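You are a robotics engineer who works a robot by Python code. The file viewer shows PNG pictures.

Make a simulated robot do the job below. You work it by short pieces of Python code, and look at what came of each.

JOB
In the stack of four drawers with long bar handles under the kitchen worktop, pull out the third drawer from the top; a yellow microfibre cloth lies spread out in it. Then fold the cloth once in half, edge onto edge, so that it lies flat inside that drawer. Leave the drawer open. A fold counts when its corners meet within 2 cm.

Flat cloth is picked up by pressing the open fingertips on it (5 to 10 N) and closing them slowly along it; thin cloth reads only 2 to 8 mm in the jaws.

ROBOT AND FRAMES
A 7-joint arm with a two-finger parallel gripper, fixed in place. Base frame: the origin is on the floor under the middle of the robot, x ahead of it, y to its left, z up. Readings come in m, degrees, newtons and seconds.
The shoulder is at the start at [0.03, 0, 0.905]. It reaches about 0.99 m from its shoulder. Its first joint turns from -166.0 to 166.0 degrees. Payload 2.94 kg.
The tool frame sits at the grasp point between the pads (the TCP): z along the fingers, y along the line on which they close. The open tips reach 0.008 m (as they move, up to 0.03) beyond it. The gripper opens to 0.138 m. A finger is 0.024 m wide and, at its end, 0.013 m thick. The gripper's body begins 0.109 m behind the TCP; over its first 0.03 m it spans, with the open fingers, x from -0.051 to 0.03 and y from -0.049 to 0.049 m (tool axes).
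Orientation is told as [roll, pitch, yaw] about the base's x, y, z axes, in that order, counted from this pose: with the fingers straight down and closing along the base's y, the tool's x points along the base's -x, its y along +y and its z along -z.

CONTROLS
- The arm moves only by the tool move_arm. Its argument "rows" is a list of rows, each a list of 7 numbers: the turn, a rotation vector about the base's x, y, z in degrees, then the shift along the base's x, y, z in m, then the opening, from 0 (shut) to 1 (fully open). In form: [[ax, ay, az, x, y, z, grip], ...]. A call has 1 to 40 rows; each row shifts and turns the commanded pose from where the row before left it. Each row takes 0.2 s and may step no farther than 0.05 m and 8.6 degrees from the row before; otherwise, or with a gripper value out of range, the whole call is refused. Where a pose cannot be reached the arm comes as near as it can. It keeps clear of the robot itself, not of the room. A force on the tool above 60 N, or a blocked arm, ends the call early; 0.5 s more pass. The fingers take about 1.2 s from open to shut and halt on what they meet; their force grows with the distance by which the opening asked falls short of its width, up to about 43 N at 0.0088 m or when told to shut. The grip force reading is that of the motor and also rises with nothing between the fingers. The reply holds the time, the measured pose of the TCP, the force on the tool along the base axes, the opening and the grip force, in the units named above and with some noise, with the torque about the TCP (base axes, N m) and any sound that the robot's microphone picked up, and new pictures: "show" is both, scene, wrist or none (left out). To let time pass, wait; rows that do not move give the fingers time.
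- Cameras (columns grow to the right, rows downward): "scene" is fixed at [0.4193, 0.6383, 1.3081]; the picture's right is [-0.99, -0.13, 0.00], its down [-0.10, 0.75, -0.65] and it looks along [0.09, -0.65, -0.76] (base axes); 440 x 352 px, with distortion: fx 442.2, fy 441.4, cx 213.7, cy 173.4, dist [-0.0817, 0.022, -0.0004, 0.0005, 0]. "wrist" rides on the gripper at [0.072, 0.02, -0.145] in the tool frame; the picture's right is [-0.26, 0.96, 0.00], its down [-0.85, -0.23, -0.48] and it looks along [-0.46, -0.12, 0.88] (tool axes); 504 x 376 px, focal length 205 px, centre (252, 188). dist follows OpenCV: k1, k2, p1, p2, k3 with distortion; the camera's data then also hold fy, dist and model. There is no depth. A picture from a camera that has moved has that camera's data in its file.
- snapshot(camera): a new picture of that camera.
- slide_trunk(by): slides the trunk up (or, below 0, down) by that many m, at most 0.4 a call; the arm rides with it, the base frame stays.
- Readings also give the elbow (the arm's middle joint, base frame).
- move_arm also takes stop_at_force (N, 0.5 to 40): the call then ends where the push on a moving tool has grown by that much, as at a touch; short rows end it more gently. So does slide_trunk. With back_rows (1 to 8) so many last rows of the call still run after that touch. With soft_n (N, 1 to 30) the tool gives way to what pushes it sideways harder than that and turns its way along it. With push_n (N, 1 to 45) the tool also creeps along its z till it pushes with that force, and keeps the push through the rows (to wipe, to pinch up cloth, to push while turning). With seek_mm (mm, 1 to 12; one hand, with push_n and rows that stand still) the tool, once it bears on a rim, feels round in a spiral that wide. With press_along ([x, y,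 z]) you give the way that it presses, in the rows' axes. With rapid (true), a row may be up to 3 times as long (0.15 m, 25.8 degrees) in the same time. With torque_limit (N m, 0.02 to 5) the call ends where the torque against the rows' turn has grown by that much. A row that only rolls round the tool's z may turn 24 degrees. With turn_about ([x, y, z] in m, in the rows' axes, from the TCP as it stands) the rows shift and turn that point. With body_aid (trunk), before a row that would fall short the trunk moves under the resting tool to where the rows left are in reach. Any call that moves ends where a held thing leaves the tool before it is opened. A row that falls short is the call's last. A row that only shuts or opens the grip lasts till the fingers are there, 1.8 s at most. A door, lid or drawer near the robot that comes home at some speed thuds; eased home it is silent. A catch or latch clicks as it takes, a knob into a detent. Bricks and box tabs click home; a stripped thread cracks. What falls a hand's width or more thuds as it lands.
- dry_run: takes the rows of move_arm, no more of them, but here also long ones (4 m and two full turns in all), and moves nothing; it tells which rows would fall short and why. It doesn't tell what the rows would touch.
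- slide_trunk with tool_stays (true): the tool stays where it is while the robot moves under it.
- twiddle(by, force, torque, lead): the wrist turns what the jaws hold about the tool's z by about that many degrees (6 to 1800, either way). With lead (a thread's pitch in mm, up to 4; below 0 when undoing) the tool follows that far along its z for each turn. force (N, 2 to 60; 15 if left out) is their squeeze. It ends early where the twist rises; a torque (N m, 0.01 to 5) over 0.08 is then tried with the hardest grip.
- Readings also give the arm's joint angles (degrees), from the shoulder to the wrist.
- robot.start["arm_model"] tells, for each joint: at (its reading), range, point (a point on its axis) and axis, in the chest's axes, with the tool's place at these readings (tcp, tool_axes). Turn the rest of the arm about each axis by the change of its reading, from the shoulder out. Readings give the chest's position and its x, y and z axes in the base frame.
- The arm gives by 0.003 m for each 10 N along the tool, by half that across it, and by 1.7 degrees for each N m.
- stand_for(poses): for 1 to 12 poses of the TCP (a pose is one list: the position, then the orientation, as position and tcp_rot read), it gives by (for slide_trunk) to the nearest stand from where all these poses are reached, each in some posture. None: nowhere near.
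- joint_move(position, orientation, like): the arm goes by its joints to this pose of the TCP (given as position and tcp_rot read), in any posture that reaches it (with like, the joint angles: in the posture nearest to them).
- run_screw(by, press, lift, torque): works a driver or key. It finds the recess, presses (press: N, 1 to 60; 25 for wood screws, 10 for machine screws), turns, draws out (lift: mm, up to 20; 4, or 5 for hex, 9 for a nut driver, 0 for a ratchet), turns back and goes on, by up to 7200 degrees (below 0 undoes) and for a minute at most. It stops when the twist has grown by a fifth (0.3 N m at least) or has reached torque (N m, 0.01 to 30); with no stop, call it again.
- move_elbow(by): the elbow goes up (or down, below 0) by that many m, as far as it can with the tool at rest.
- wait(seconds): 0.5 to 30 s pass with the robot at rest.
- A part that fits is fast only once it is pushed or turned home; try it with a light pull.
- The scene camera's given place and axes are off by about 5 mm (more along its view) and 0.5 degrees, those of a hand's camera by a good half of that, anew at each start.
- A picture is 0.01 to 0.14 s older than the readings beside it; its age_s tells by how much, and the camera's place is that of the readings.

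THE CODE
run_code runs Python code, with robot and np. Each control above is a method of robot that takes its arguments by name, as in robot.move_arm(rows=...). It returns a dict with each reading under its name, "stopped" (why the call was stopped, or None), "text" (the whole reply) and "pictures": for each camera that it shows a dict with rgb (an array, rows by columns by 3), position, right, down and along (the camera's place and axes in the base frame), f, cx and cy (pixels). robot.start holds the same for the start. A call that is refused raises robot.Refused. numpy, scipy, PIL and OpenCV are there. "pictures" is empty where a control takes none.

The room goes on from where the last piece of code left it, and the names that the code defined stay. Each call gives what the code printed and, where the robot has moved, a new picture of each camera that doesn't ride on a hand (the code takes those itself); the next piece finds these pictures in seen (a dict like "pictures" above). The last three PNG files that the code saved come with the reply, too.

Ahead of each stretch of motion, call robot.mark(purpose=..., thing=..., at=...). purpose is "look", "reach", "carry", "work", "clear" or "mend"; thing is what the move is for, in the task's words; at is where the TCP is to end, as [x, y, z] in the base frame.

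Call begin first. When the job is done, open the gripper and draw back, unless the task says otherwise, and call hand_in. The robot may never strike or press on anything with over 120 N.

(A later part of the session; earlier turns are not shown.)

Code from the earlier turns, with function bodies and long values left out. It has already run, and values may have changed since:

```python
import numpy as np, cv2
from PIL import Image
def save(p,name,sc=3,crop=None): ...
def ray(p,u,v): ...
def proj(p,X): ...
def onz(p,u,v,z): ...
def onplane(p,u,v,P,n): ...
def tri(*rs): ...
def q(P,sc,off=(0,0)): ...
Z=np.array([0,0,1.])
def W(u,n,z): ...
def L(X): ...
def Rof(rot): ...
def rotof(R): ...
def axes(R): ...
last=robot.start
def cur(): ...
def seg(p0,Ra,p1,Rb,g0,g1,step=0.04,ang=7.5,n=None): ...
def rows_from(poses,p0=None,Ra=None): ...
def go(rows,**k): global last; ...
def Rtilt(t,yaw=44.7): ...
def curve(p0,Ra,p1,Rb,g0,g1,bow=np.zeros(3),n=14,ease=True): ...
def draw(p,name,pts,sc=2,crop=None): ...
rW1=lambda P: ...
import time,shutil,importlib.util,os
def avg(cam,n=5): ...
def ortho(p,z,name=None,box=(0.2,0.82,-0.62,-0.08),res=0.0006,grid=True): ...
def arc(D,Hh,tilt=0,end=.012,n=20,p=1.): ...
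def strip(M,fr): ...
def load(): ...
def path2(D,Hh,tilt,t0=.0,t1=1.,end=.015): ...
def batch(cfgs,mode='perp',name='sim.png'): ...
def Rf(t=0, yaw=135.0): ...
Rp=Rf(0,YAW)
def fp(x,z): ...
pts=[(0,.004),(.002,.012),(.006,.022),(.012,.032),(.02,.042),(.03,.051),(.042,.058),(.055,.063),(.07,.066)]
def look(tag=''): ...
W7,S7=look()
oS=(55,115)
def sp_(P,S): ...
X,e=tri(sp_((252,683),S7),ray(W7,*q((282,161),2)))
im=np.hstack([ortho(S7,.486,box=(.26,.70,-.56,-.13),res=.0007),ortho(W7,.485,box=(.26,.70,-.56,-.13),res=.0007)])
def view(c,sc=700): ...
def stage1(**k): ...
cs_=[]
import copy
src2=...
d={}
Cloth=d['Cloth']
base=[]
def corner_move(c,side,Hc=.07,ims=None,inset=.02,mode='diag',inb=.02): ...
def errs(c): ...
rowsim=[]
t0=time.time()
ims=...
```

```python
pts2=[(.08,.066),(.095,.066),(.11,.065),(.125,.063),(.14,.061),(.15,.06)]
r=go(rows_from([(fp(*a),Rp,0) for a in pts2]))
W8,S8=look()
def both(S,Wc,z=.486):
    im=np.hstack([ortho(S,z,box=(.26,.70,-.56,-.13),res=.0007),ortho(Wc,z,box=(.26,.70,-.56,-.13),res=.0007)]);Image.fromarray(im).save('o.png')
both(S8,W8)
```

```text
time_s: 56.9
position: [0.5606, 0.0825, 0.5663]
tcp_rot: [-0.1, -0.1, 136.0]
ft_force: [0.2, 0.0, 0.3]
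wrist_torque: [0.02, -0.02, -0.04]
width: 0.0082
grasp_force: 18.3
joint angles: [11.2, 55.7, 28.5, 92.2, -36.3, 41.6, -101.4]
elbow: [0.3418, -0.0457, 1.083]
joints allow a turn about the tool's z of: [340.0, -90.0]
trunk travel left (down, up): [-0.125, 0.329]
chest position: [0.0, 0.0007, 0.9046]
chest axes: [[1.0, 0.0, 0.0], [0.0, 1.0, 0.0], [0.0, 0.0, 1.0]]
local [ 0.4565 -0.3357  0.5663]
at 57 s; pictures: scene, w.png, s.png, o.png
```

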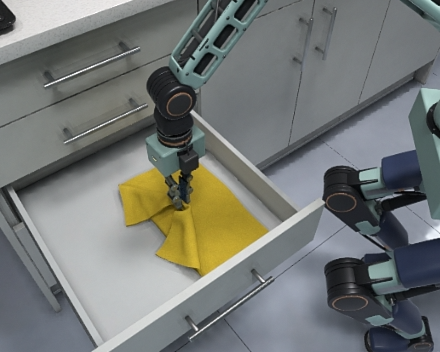

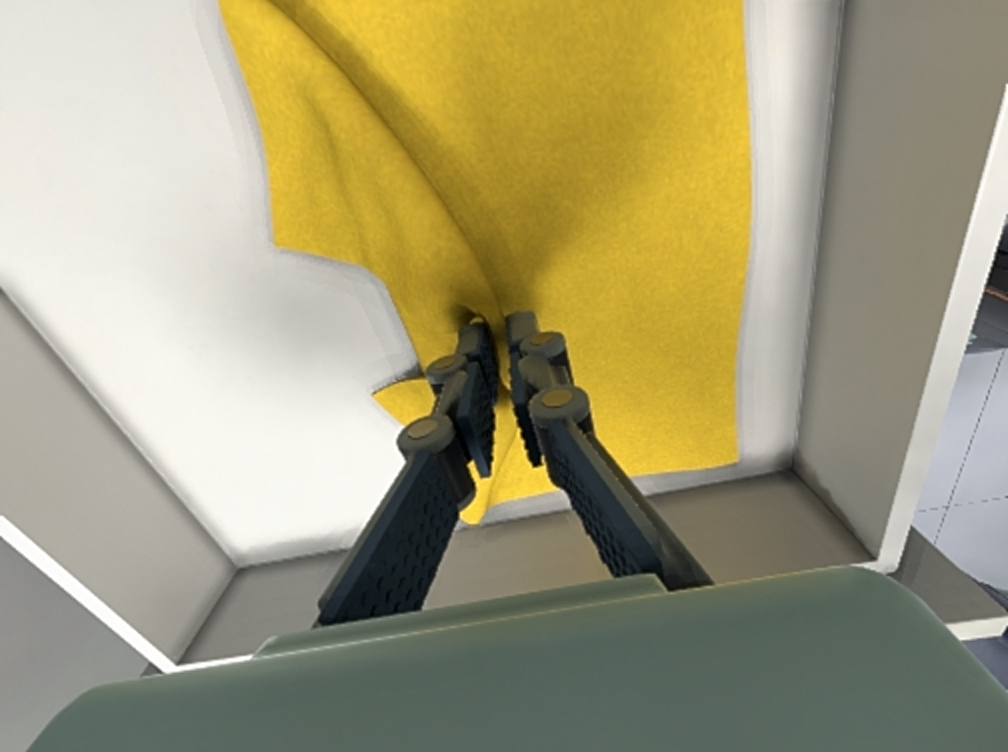

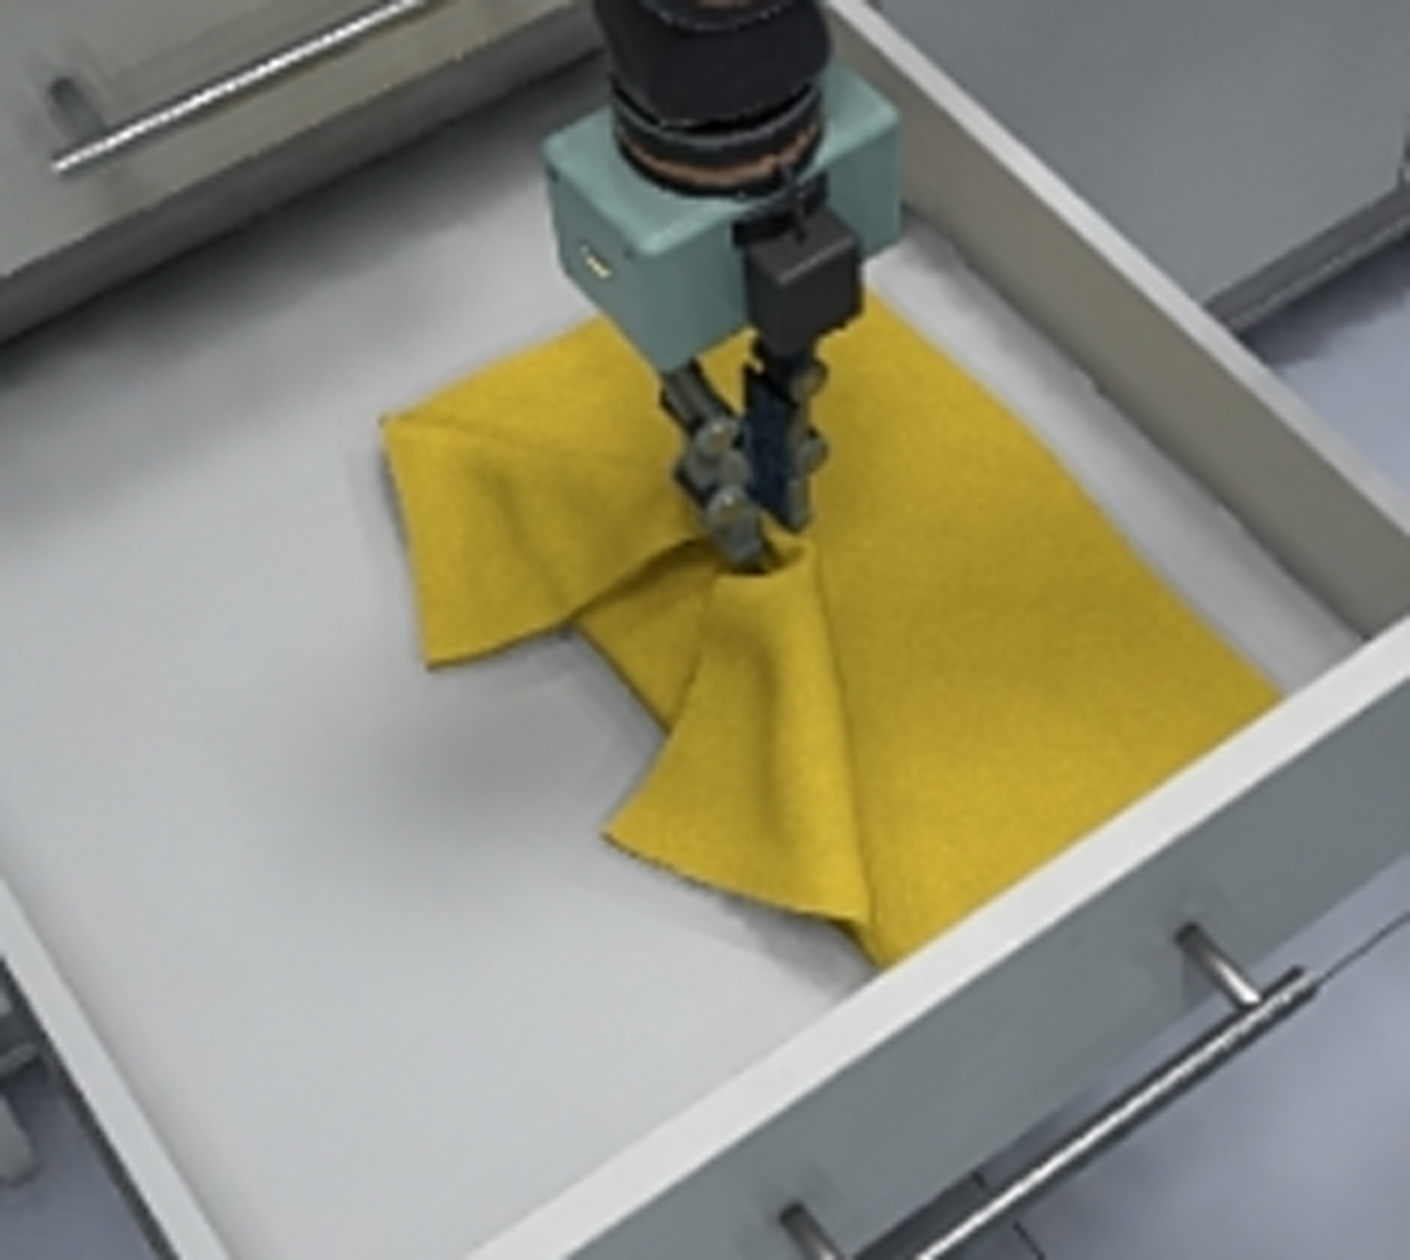

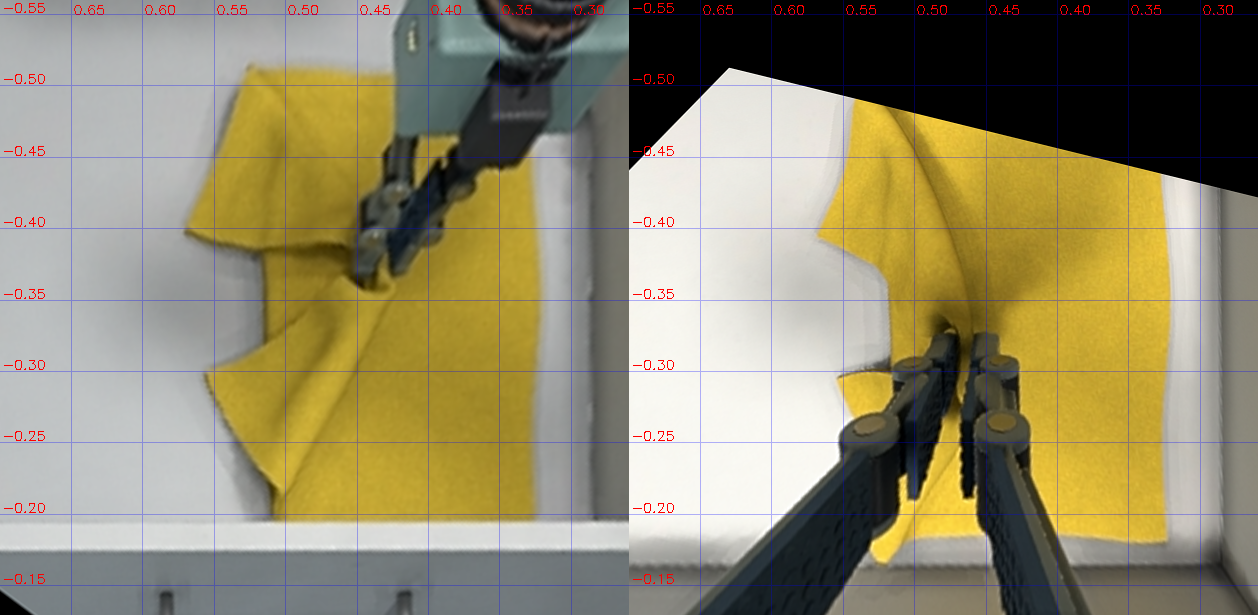

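```python
pts3=[(.158,.057),(.168,.051),(.178,.043),(.187,.034),(.195,.026)]
r=go(rows_from([(fp(*a),Rp,0) for a in pts3]))
W9,S9=look(); both(S9,W9)
```

```text
time_s: 58.5
position: [0.5285, 0.052, 0.5348]
tcp_rot: [0.0, -0.2, 135.4]
ft_force: [0.3, 0.2, -0.3]
wrist_torque: [0.03, -0.01, 0.01]
width: 0.0082
grasp_force: 17.8
joint angles: [13.3, 55.7, 25.4, 99.4, -39.0, 34.0, -100.0]
elbow: [0.3402, -0.058, 1.083]
joints allow a turn about the tool's z of: [350.0, -90.0]
trunk travel left (down, up): [-0.125, 0.329]
chest position: [0.0, 0.0007, 0.9046]
chest axes: [[1.0, 0.0, 0.0], [0.0, 1.0, 0.0], [0.0, 0.0, 1.0]]
local [ 0.4122 -0.3348  0.5348]
at 59 s; pictures: scene, w.png, s.png, o.png
```

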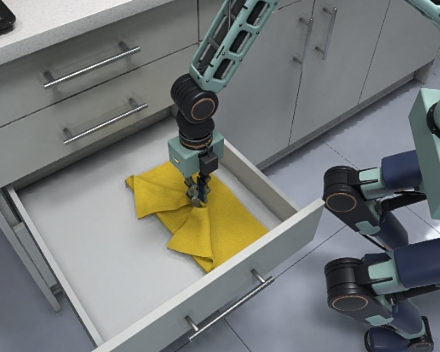

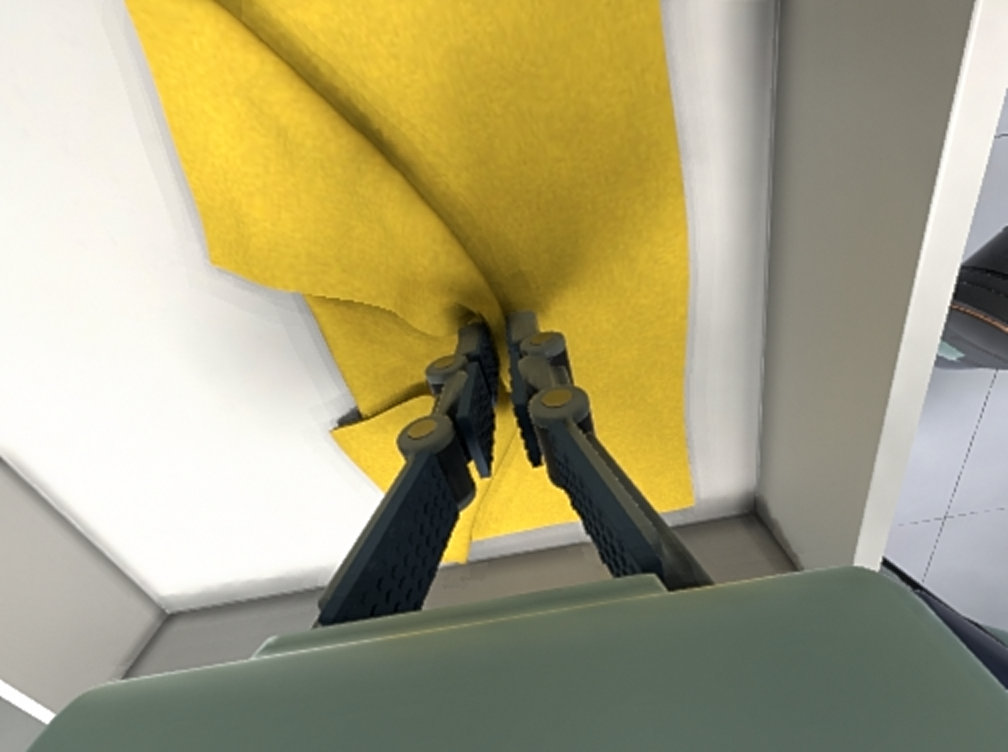

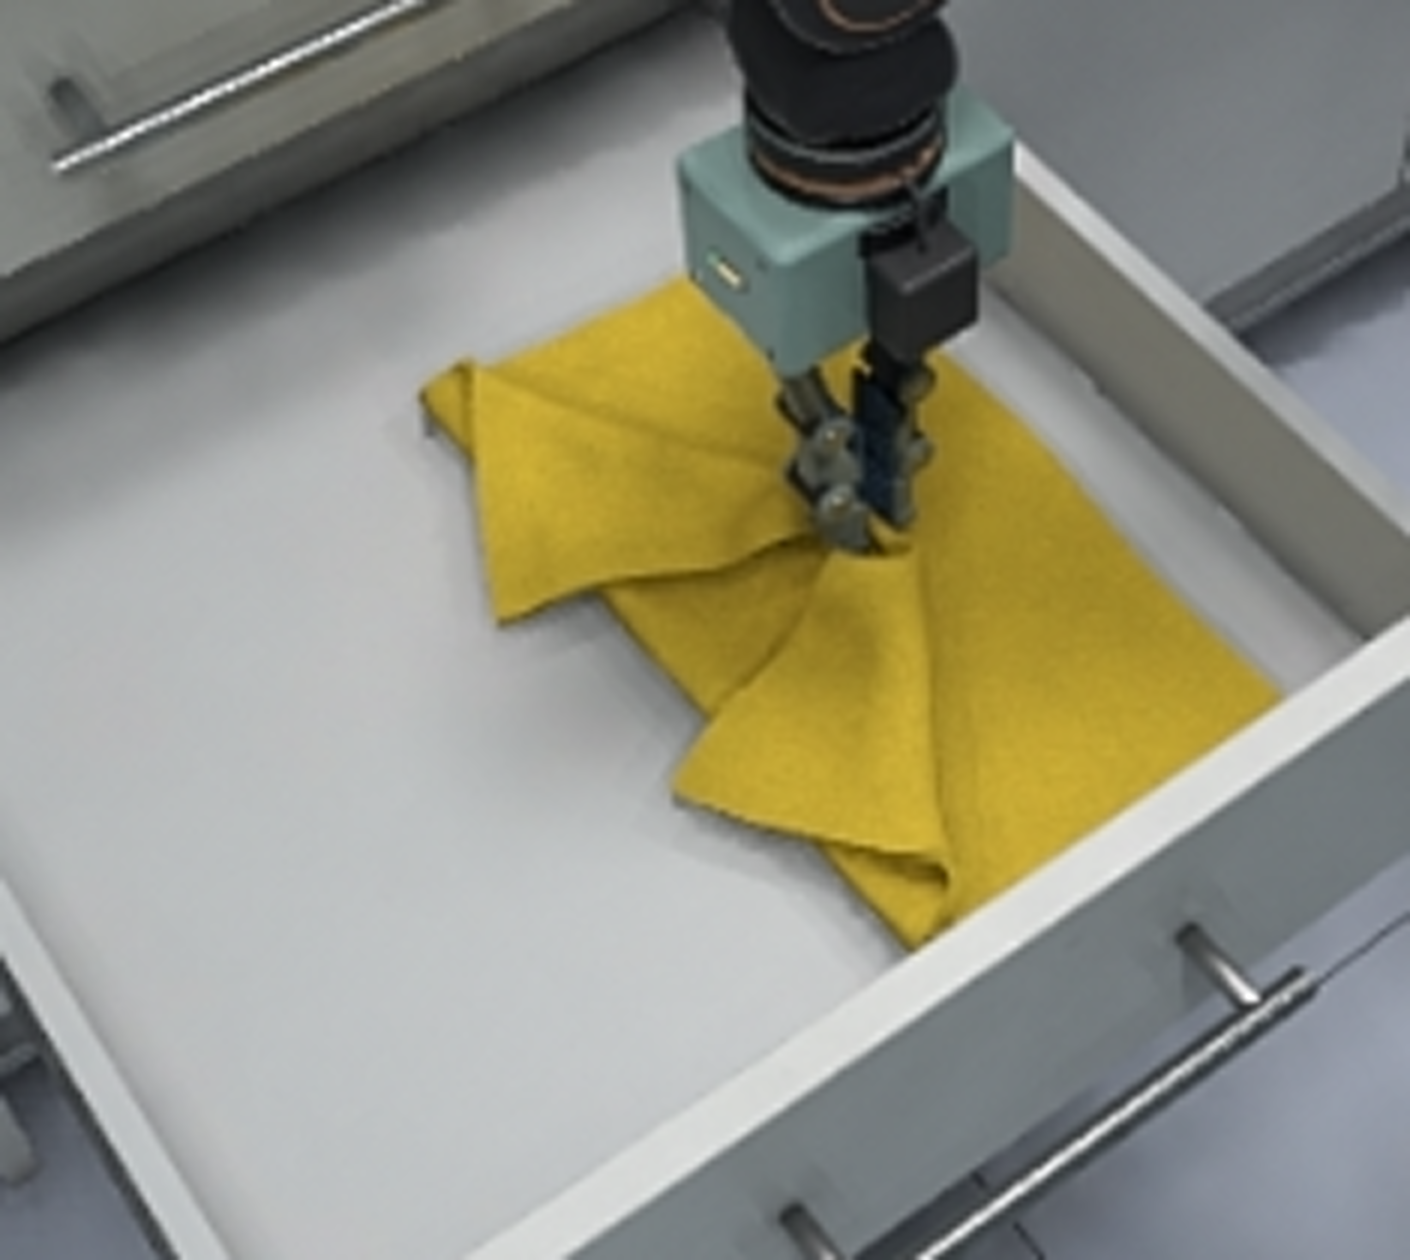

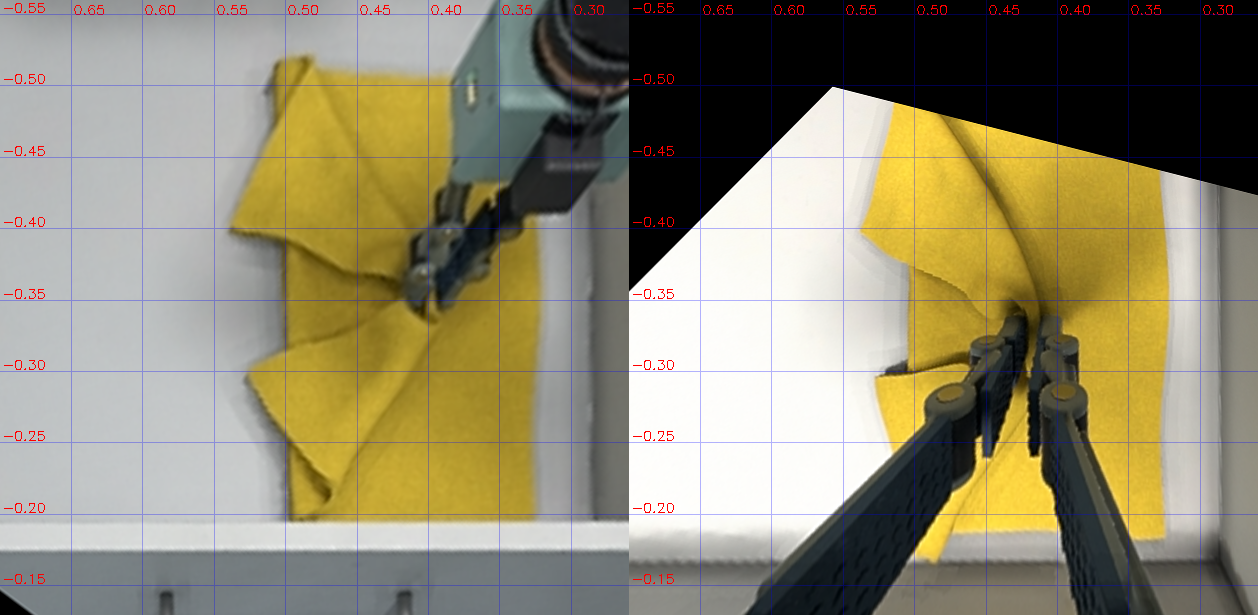

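```python
robot.mark(purpose='work',thing='yellow microfibre cloth',at=list(fp(.196,.012)))
r=go(rows_from([(fp(.196,.018),Rp,0),(fp(.196,.013),Rp,0),(fp(.196,.012),Rp,.1),(fp(.196,.012),Rp,.2)]))
Rc=Rf(0,120)
over=W(.512,-.292,.565)
robot.mark(purpose='reach',thing='front corner of the cloth',at=list(W(.514,-.292,.511)))
p0,Ra=cur()
poses=[(p0+Z*.012,Rp,.2),(p0+Z*.03,Rp,.2)]+curve(p0+Z*.03,Rp,over,Rc,.2,.2,bow=Z*.022,n=6)
r=go(rows_from(poses))
W10,S10=look(); both(S10,W10)
```

```text
time_s: 59.6
position: [0.5277, 0.0501, 0.5195]
tcp_rot: [0.1, 0.5, 136.0]
ft_force: [0.2, 0.3, -0.4]
wrist_torque: [0.02, 0.0, -0.01]
width: 0.028
grasp_force: 0.1
joint angles: [12.3, 57.3, 24.0, 99.0, -40.3, 32.5, -99.3]
elbow: [0.3456, -0.0565, 1.074]
joints allow a turn about the tool's z of: [350.0, -90.0]
trunk travel left (down, up): [-0.125, 0.329]
chest position: [0.0, 0.0007, 0.9046]
chest axes: [[1.0, 0.0, 0.0], [0.0, 1.0, 0.0], [0.0, 0.0, 1.0]]
local [ 0.4103 -0.3356  0.5195]
time_s: 61.7
position: [0.5709, 0.1527, 0.5646]
tcp_rot: [0.1, 0.0, 120.4]
ft_force: [0.3, -0.4, 0.5]
wrist_torque: [0.03, 0.0, -0.02]
width: 0.028
grasp_force: 0.0
joint angles: [0.9, 57.9, 25.1, 85.7, -31.5, 43.6, -83.2]
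elbow: [0.3503, 0.0098, 1.0688]
joints allow a turn about the tool's z of: [310.0, -110.0]
trunk travel left (down, up): [-0.125, 0.329]
chest position: [0.0, 0.0006, 0.9046]
chest axes: [[1.0, 0.0, 0.0], [0.0, 1.0, 0.0001], [0.0, -0.0001, 1.0]]
local [ 0.5132 -0.293   0.5646]
at 62 s; pictures: scene, w.png, s.png, o.png
```

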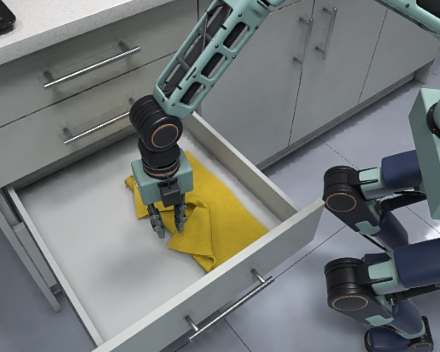

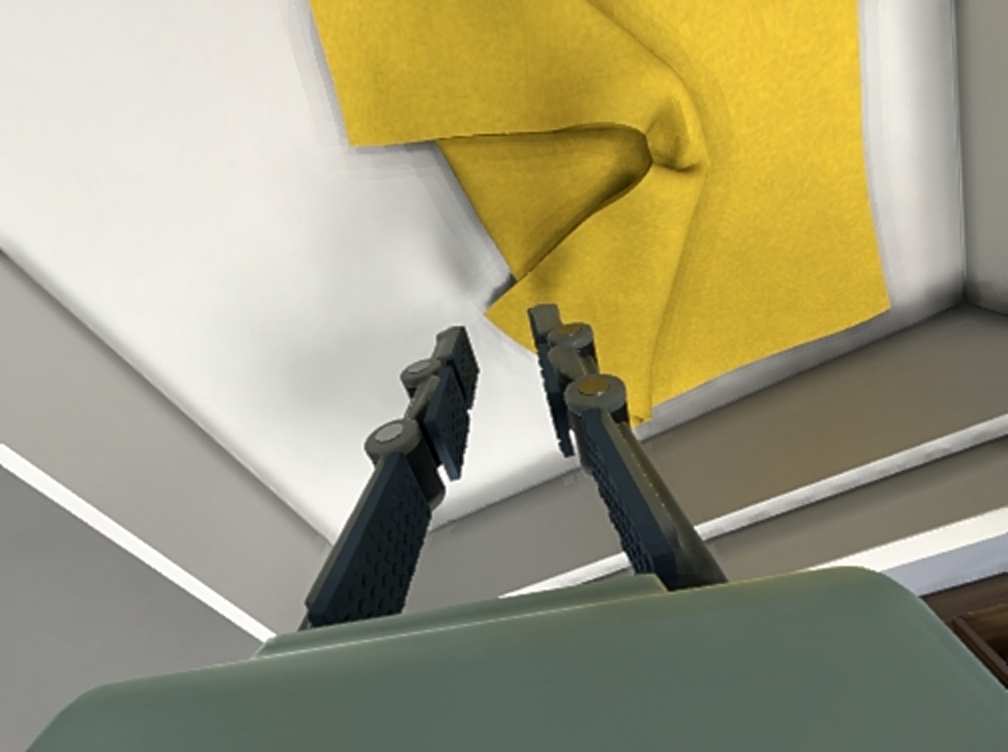

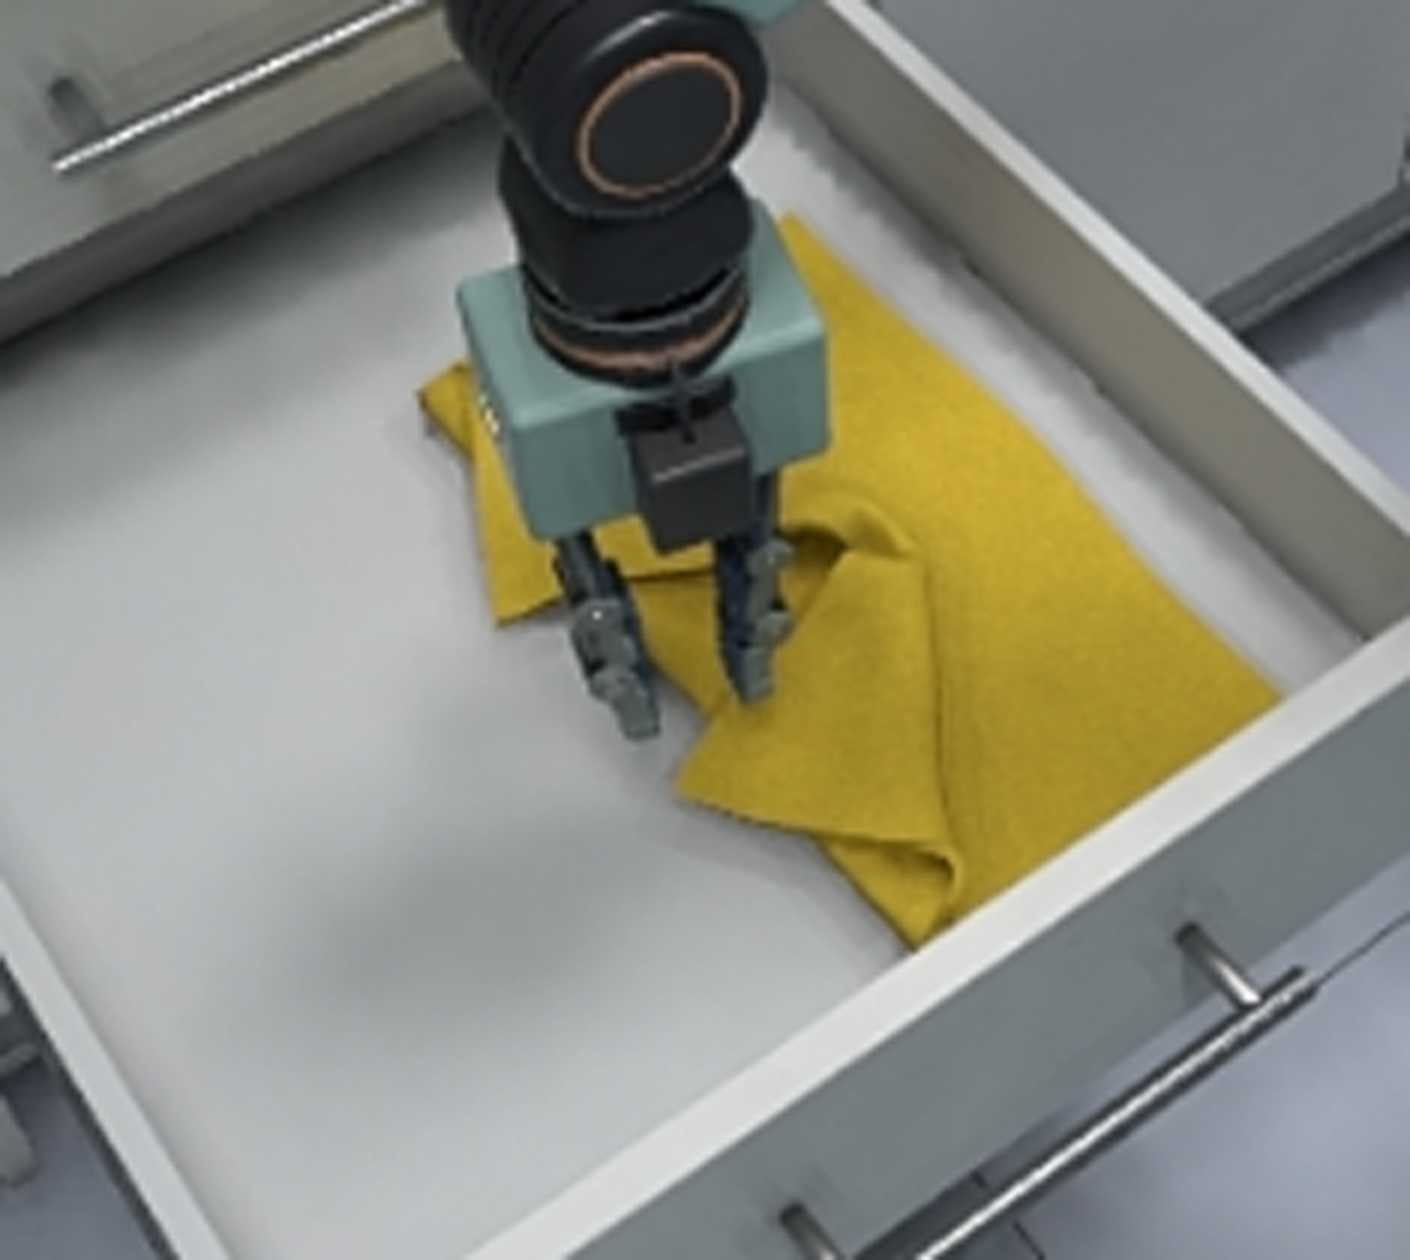

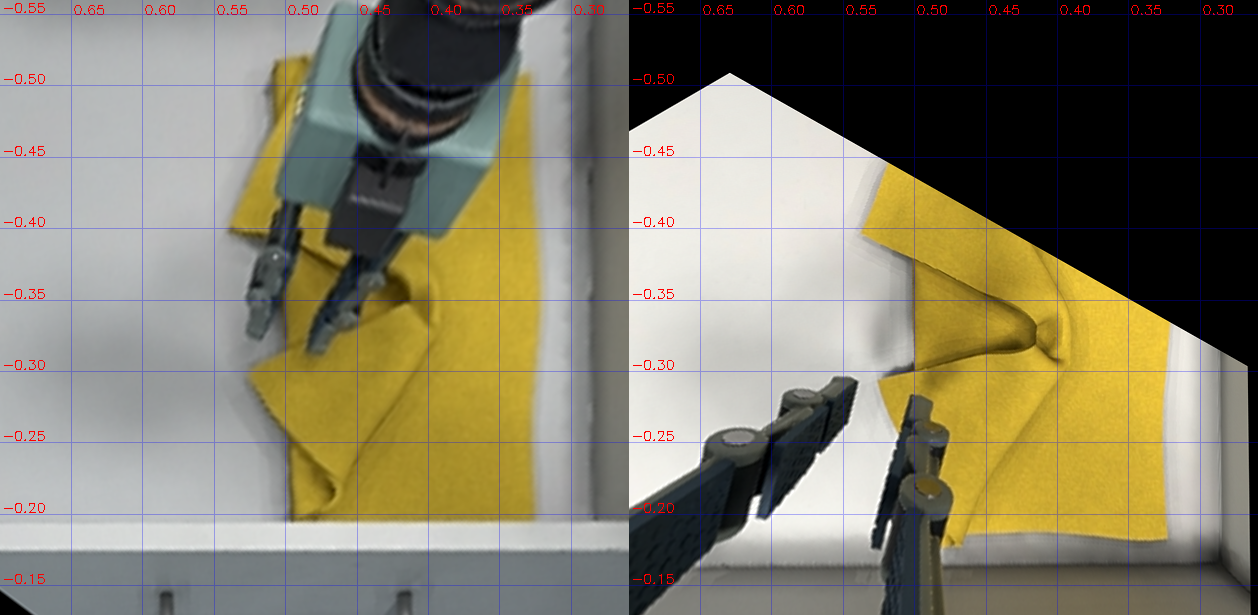

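```python
save(W10,'w2.png',10,(205,105,315,205))
ortho(W10,0.489,'o.png',box=(.45,.57,-.35,-.23),res=.00015)
X,e=tri(sp_((676,792),S10),ray(W10,*q((484,314),2)),ray(W9,*q((330,431),2))); print('front tip',L(X),e)
X,e=tri(ray(W10,*q((484,314),2)),ray(W9,*q((330,431),2))); print('front tip',L(X),e)
X,e=tri(sp_((497,624),S10),ray(W10,*q((351,146),2)),ray(W9,*q((211,264),2))); print('back tip',L(X),e)
for z in (.486,.49,.495): print(z,L(onz(W10,*q((513,275),2),z)),L(onz(W10,*q((440,145),2),z)),L(onz(W9,*q((360,416),2),z)),L(onz(W9,*q((303,298),2),z)))
```

```text
front tip [ 0.5262 -0.296   0.4878] [0.0009, 0.0019, 0.0012]
front tip [ 0.5265 -0.2951  0.4864] [0.0015, 0.0015]
back tip [ 0.5389 -0.398   0.4859] [0.0018, 0.0017, 0.0001]
0.486 [ 0.5006 -0.305   0.486 ] [ 0.5008 -0.3761  0.486 ] [ 0.5063 -0.3016  0.486 ] [ 0.5048 -0.3724  0.486 ]
0.49 [ 0.5002 -0.306   0.49  ] [ 0.5003 -0.3758  0.49  ] [ 0.504  -0.3038  0.49  ] [ 0.5025 -0.3731  0.49  ]
0.495 [ 0.4996 -0.3072  0.495 ] [ 0.4998 -0.3754  0.495 ] [ 0.5011 -0.3065  0.495 ] [ 0.4997 -0.3741  0.495 ]
at 62 s; pictures: w2.png, o.png
```

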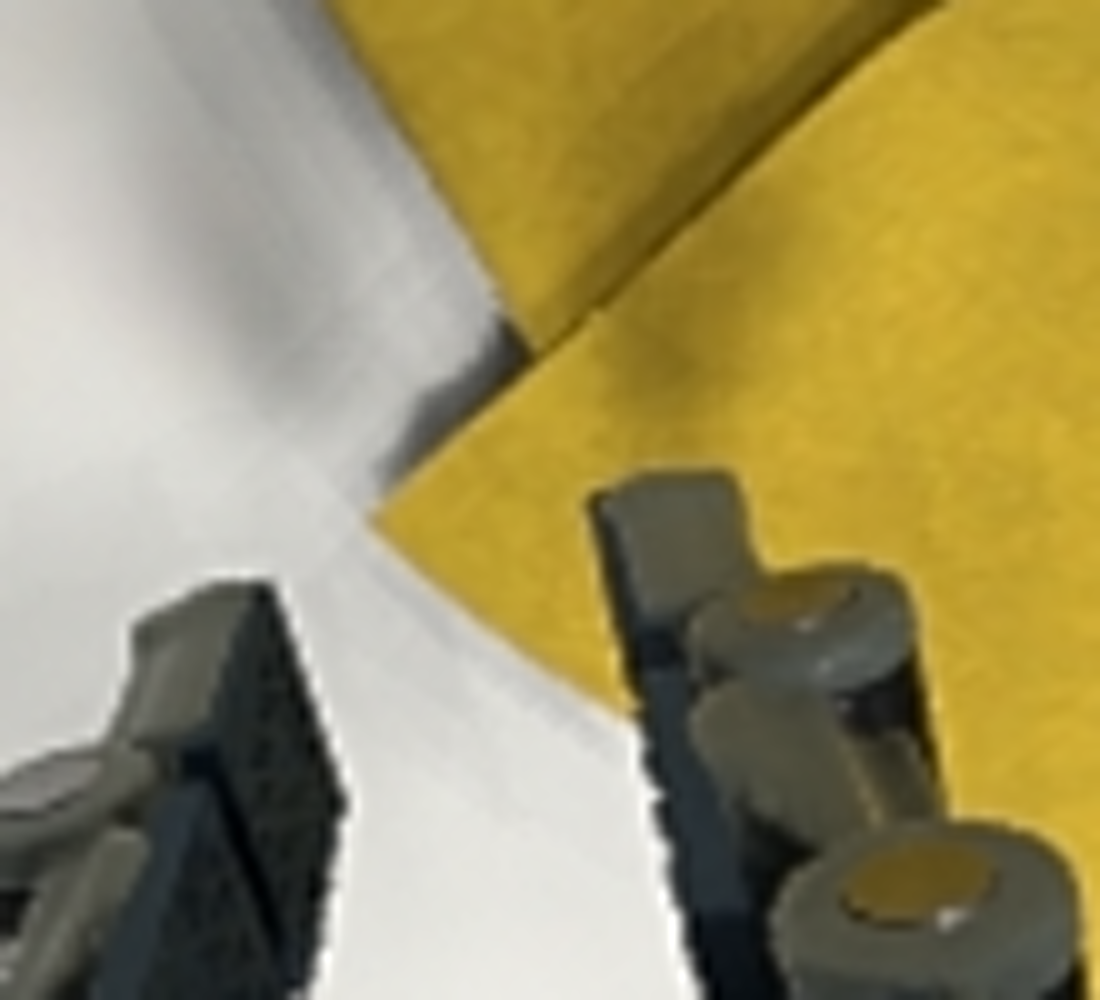

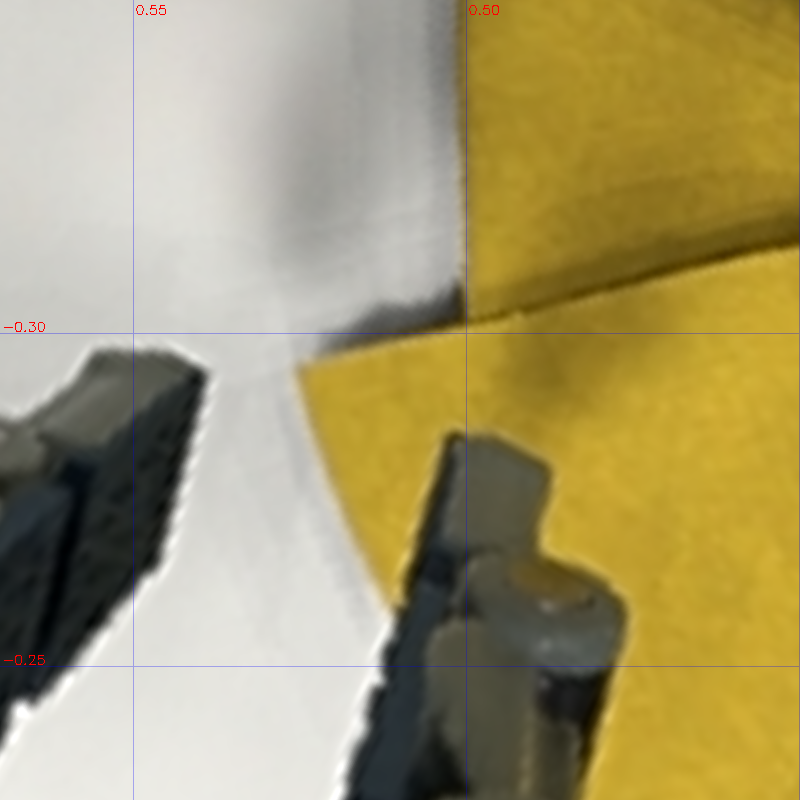

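```python
p0,Ra=cur()
c1=W(.5205,-.2925,.528)
r=go(rows_from([(p0+(c1-p0)*s,Rc,.2) for s in (.35,.75,1)]))
p0,Ra=cur()
d=W(.5205,-.2925,.519)-p0
r=go([[0,0,0,*map(float,d),.2]]+[[0,0,0,0,0,-.003,.2]]*6,stop_at_force=3,show='wrist')
save(r['pictures']['wrist'],'w2.png',8,(190,105,315,225))
```

```text
time_s: 62.7
position: [0.5746, 0.1583, 0.528]
tcp_rot: [0.0, 0.0, 119.8]
ft_force: [-0.5, -0.2, -0.2]
wrist_torque: [0.02, 0.01, 0.0]
width: 0.028
grasp_force: 0.1
joint angles: [-0.8, 62.5, 23.6, 82.9, -32.5, 41.5, -82.1]
elbow: [0.3626, 0.0192, 1.0421]
joints allow a turn about the tool's z of: [310.0, -110.0]
trunk travel left (down, up): [-0.125, 0.329]
chest position: [-0.0001, 0.0007, 0.9046]
chest axes: [[1.0, 0.0, 0.0001], [0.0, 1.0, 0.0], [-0.0001, 0.0, 1.0]]
local [ 0.5198 -0.2917  0.528 ]
time_s: 64.4
position: [0.5764, 0.1582, 0.5143]
tcp_rot: [0.0, 0.0, 119.8]
ft_force: [0.7, 0.1, 2.4]
wrist_torque: [-0.01, 0.05, 0.0]
width: 0.0278
grasp_force: 0.1
joint angles: [-1.2, 64.4, 23.1, 81.6, -32.9, 40.7, -82.1]
elbow: [0.3687, 0.0196, 1.03]
joints allow a turn about the tool's z of: [310.0, -110.0]
trunk travel left (down, up): [-0.125, 0.329]
chest position: [-0.0001, 0.0007, 0.9045]
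chest axes: [[1.0, 0.0, 0.0002], [0.0, 1.0, 0.0], [-0.0002, 0.0, 1.0]]
stopped in row 6: the force on the tool changed by as much as was asked; the commanded pose now lies on the row's line, as far along as the tool got
local [ 0.521  -0.293   0.5143]
at 64 s; pictures: scene, w2.png
```

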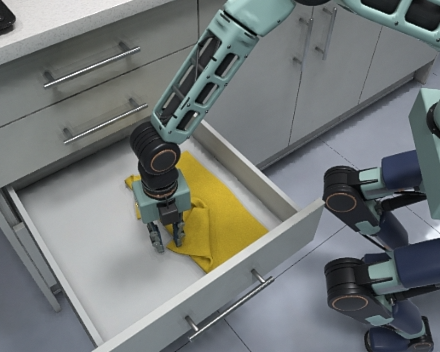

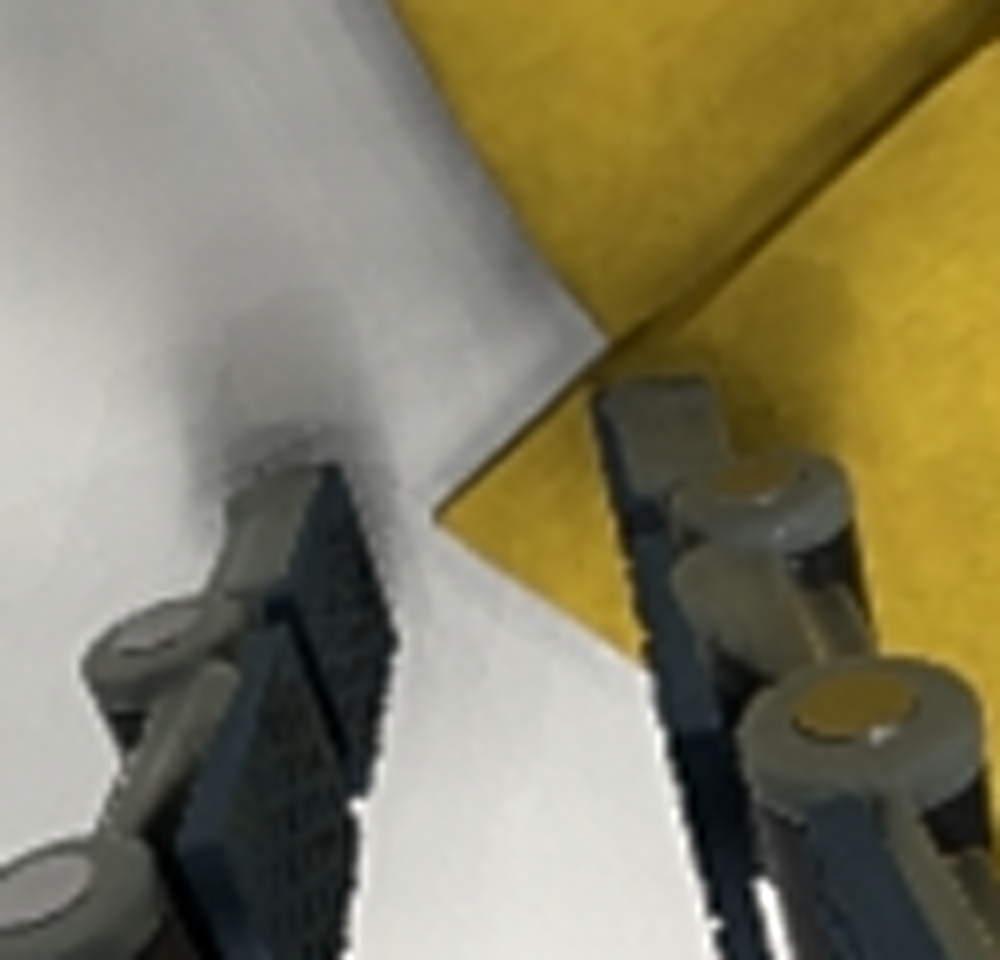

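```python
robot.mark(purpose='work',thing='front corner of the cloth',at=list(last['position']))
rows=[[0,0,0,0,0,0,float(g)] for g in np.linspace(.2,0,6)[1:]]+[[0,0,0,0,0,0,0]]
r=go(rows,push_n=5.5)
W11,S11=look(); save(W11,'w2.png',8,(190,105,315,225))
```

```text
time_s: 76.6
position: [0.5773, 0.1572, 0.5074]
tcp_rot: [0.1, 0.0, 119.7]
ft_force: [-1.4, -0.6, 4.5]
mean force: [-0.68, -0.25, 5.09]
wrist_torque: [-0.08, 0.03, -0.02]
width: 0.0001
grasp_force: 30.8
joint angles: [-1.3, 65.1, 22.8, 81.3, -33.0, 40.4, -82.0]
elbow: [0.3665, 0.0222, 1.0291]
joints allow a turn about the tool's z of: [310.0, -110.0]
trunk travel left (down, up): [-0.125, 0.329]
chest position: [-0.0003, 0.0006, 0.9046]
chest axes: [[1.0, 0.0, 0.0005], [0.0, 1.0, 0.0001], [-0.0005, -0.0001, 1.0]]
local [ 0.5209 -0.2943  0.5074]
at 77 s; pictures: scene, w.png, s.png, w2.png
```

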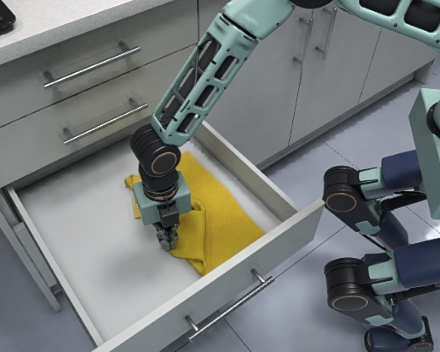

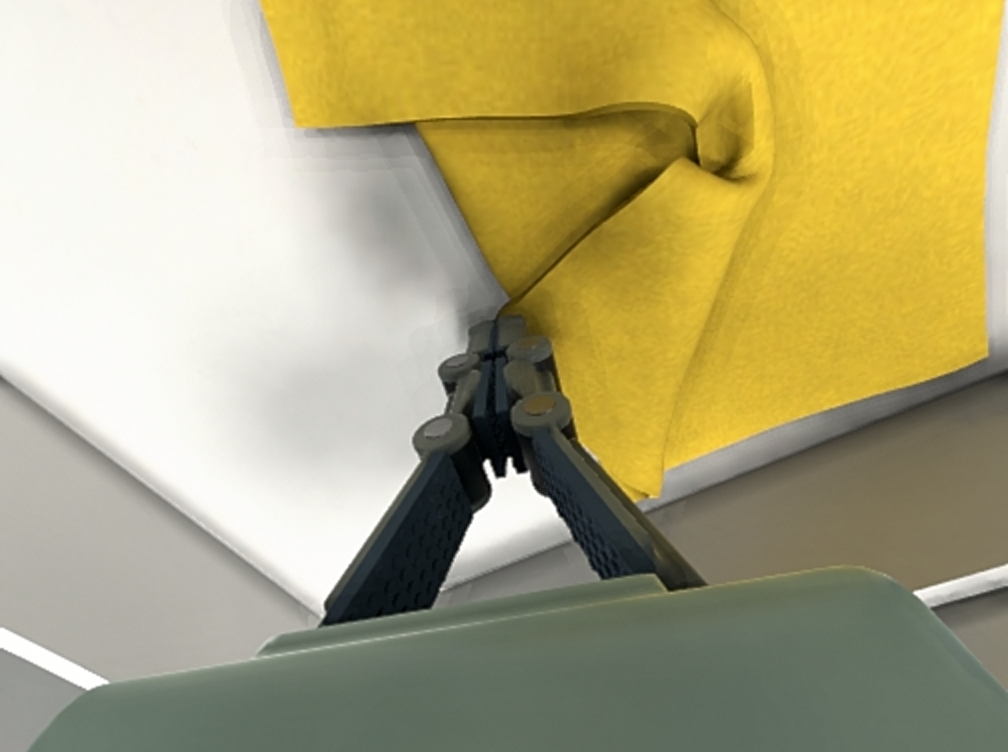

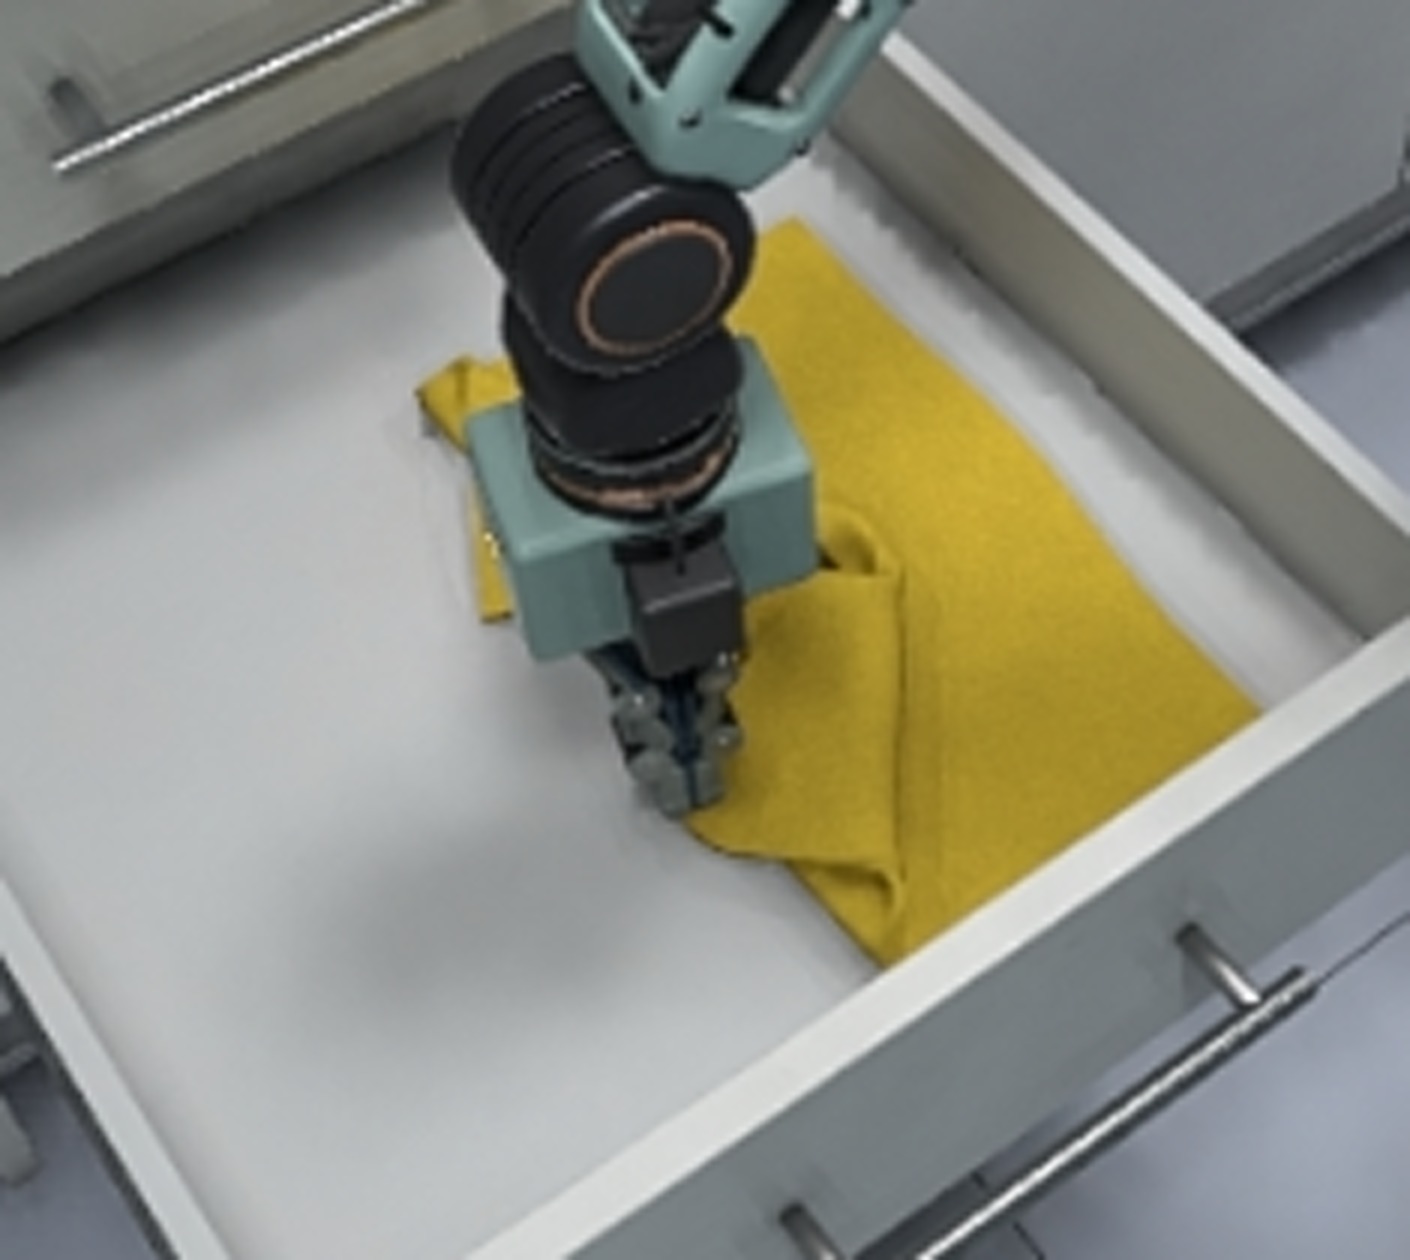

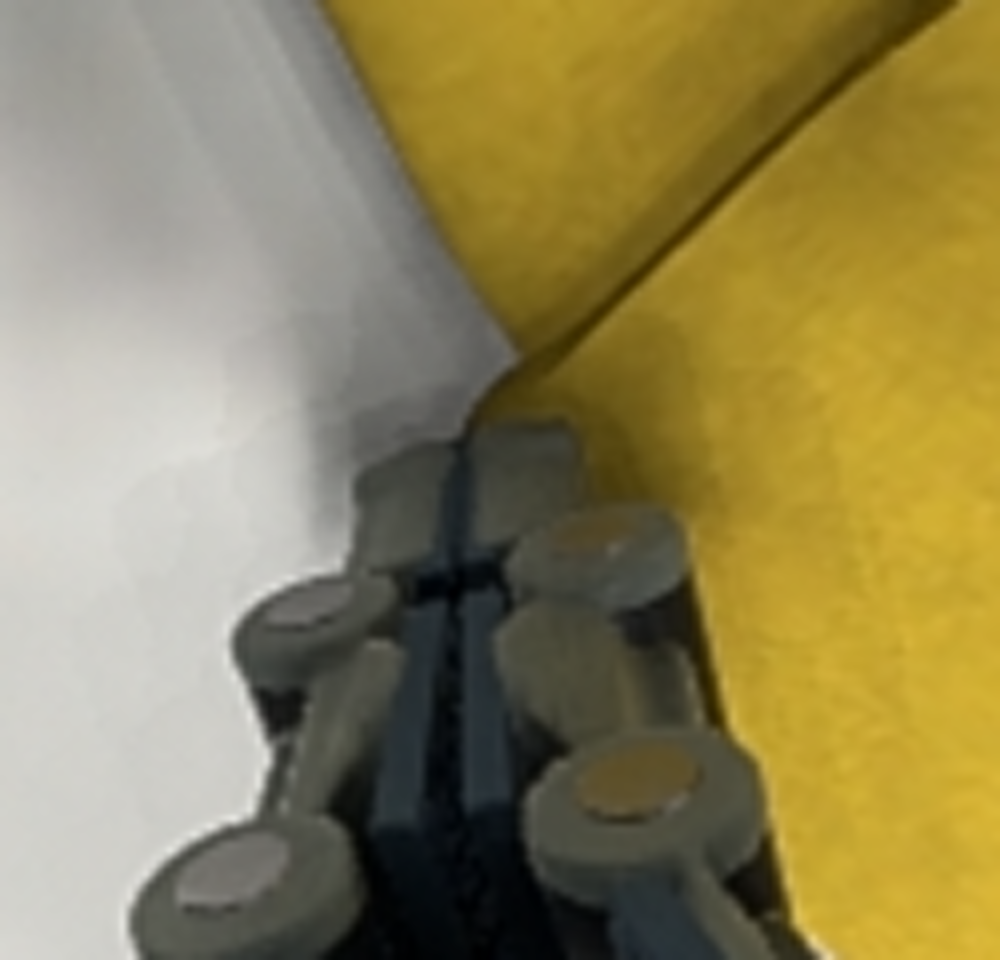

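```python
P1=L(last['position'])
print('FR',L(onz(W11,*q((987,355),2),.485)),'BR',L(onz(S11,*q((797,218),6,oS),.486)))
robot.mark(purpose='work',thing='front corner of the cloth',at=list(W(.345,-.195,.52)))
dd=np.array([-.87,.49,0])
poses=[(W(*(P1+dd*a+Z*b)),Rf(0,120-y),0) for a,b,y in [(0,.006,0),(.002,.016,0),(.006,.028,1),(.013,.04,2),(.022,.05,4),(.032,.058,6)]]
r=go(rows_from(poses))
W12,S12=look(); both(S12,W12)
```

```text
FR [ 0.334  -0.1798  0.485 ] BR [ 0.329  -0.5041  0.486 ]
time_s: 78.3
position: [0.5447, 0.1504, 0.5634]
tcp_rot: [-0.4, -0.3, 114.0]
ft_force: [0.1, -0.3, 0.2]
wrist_torque: [-0.01, 0.01, 0.02]
width: 0.0001
grasp_force: 31.4
joint angles: [0.4, 54.4, 23.2, 93.1, -30.4, 38.4, -76.0]
elbow: [0.3411, 0.0102, 1.0913]
joints allow a turn about the tool's z of: [310.0, -120.0]
trunk travel left (down, up): [-0.125, 0.329]
chest position: [0.0, 0.0007, 0.9046]
chest axes: [[1.0, 0.0, -0.0001], [0.0, 1.0, 0.0], [0.0001, 0.0, 1.0]]
local [ 0.493  -0.2762  0.5634]
at 78 s; pictures: scene, w.png, s.png, o.png
```

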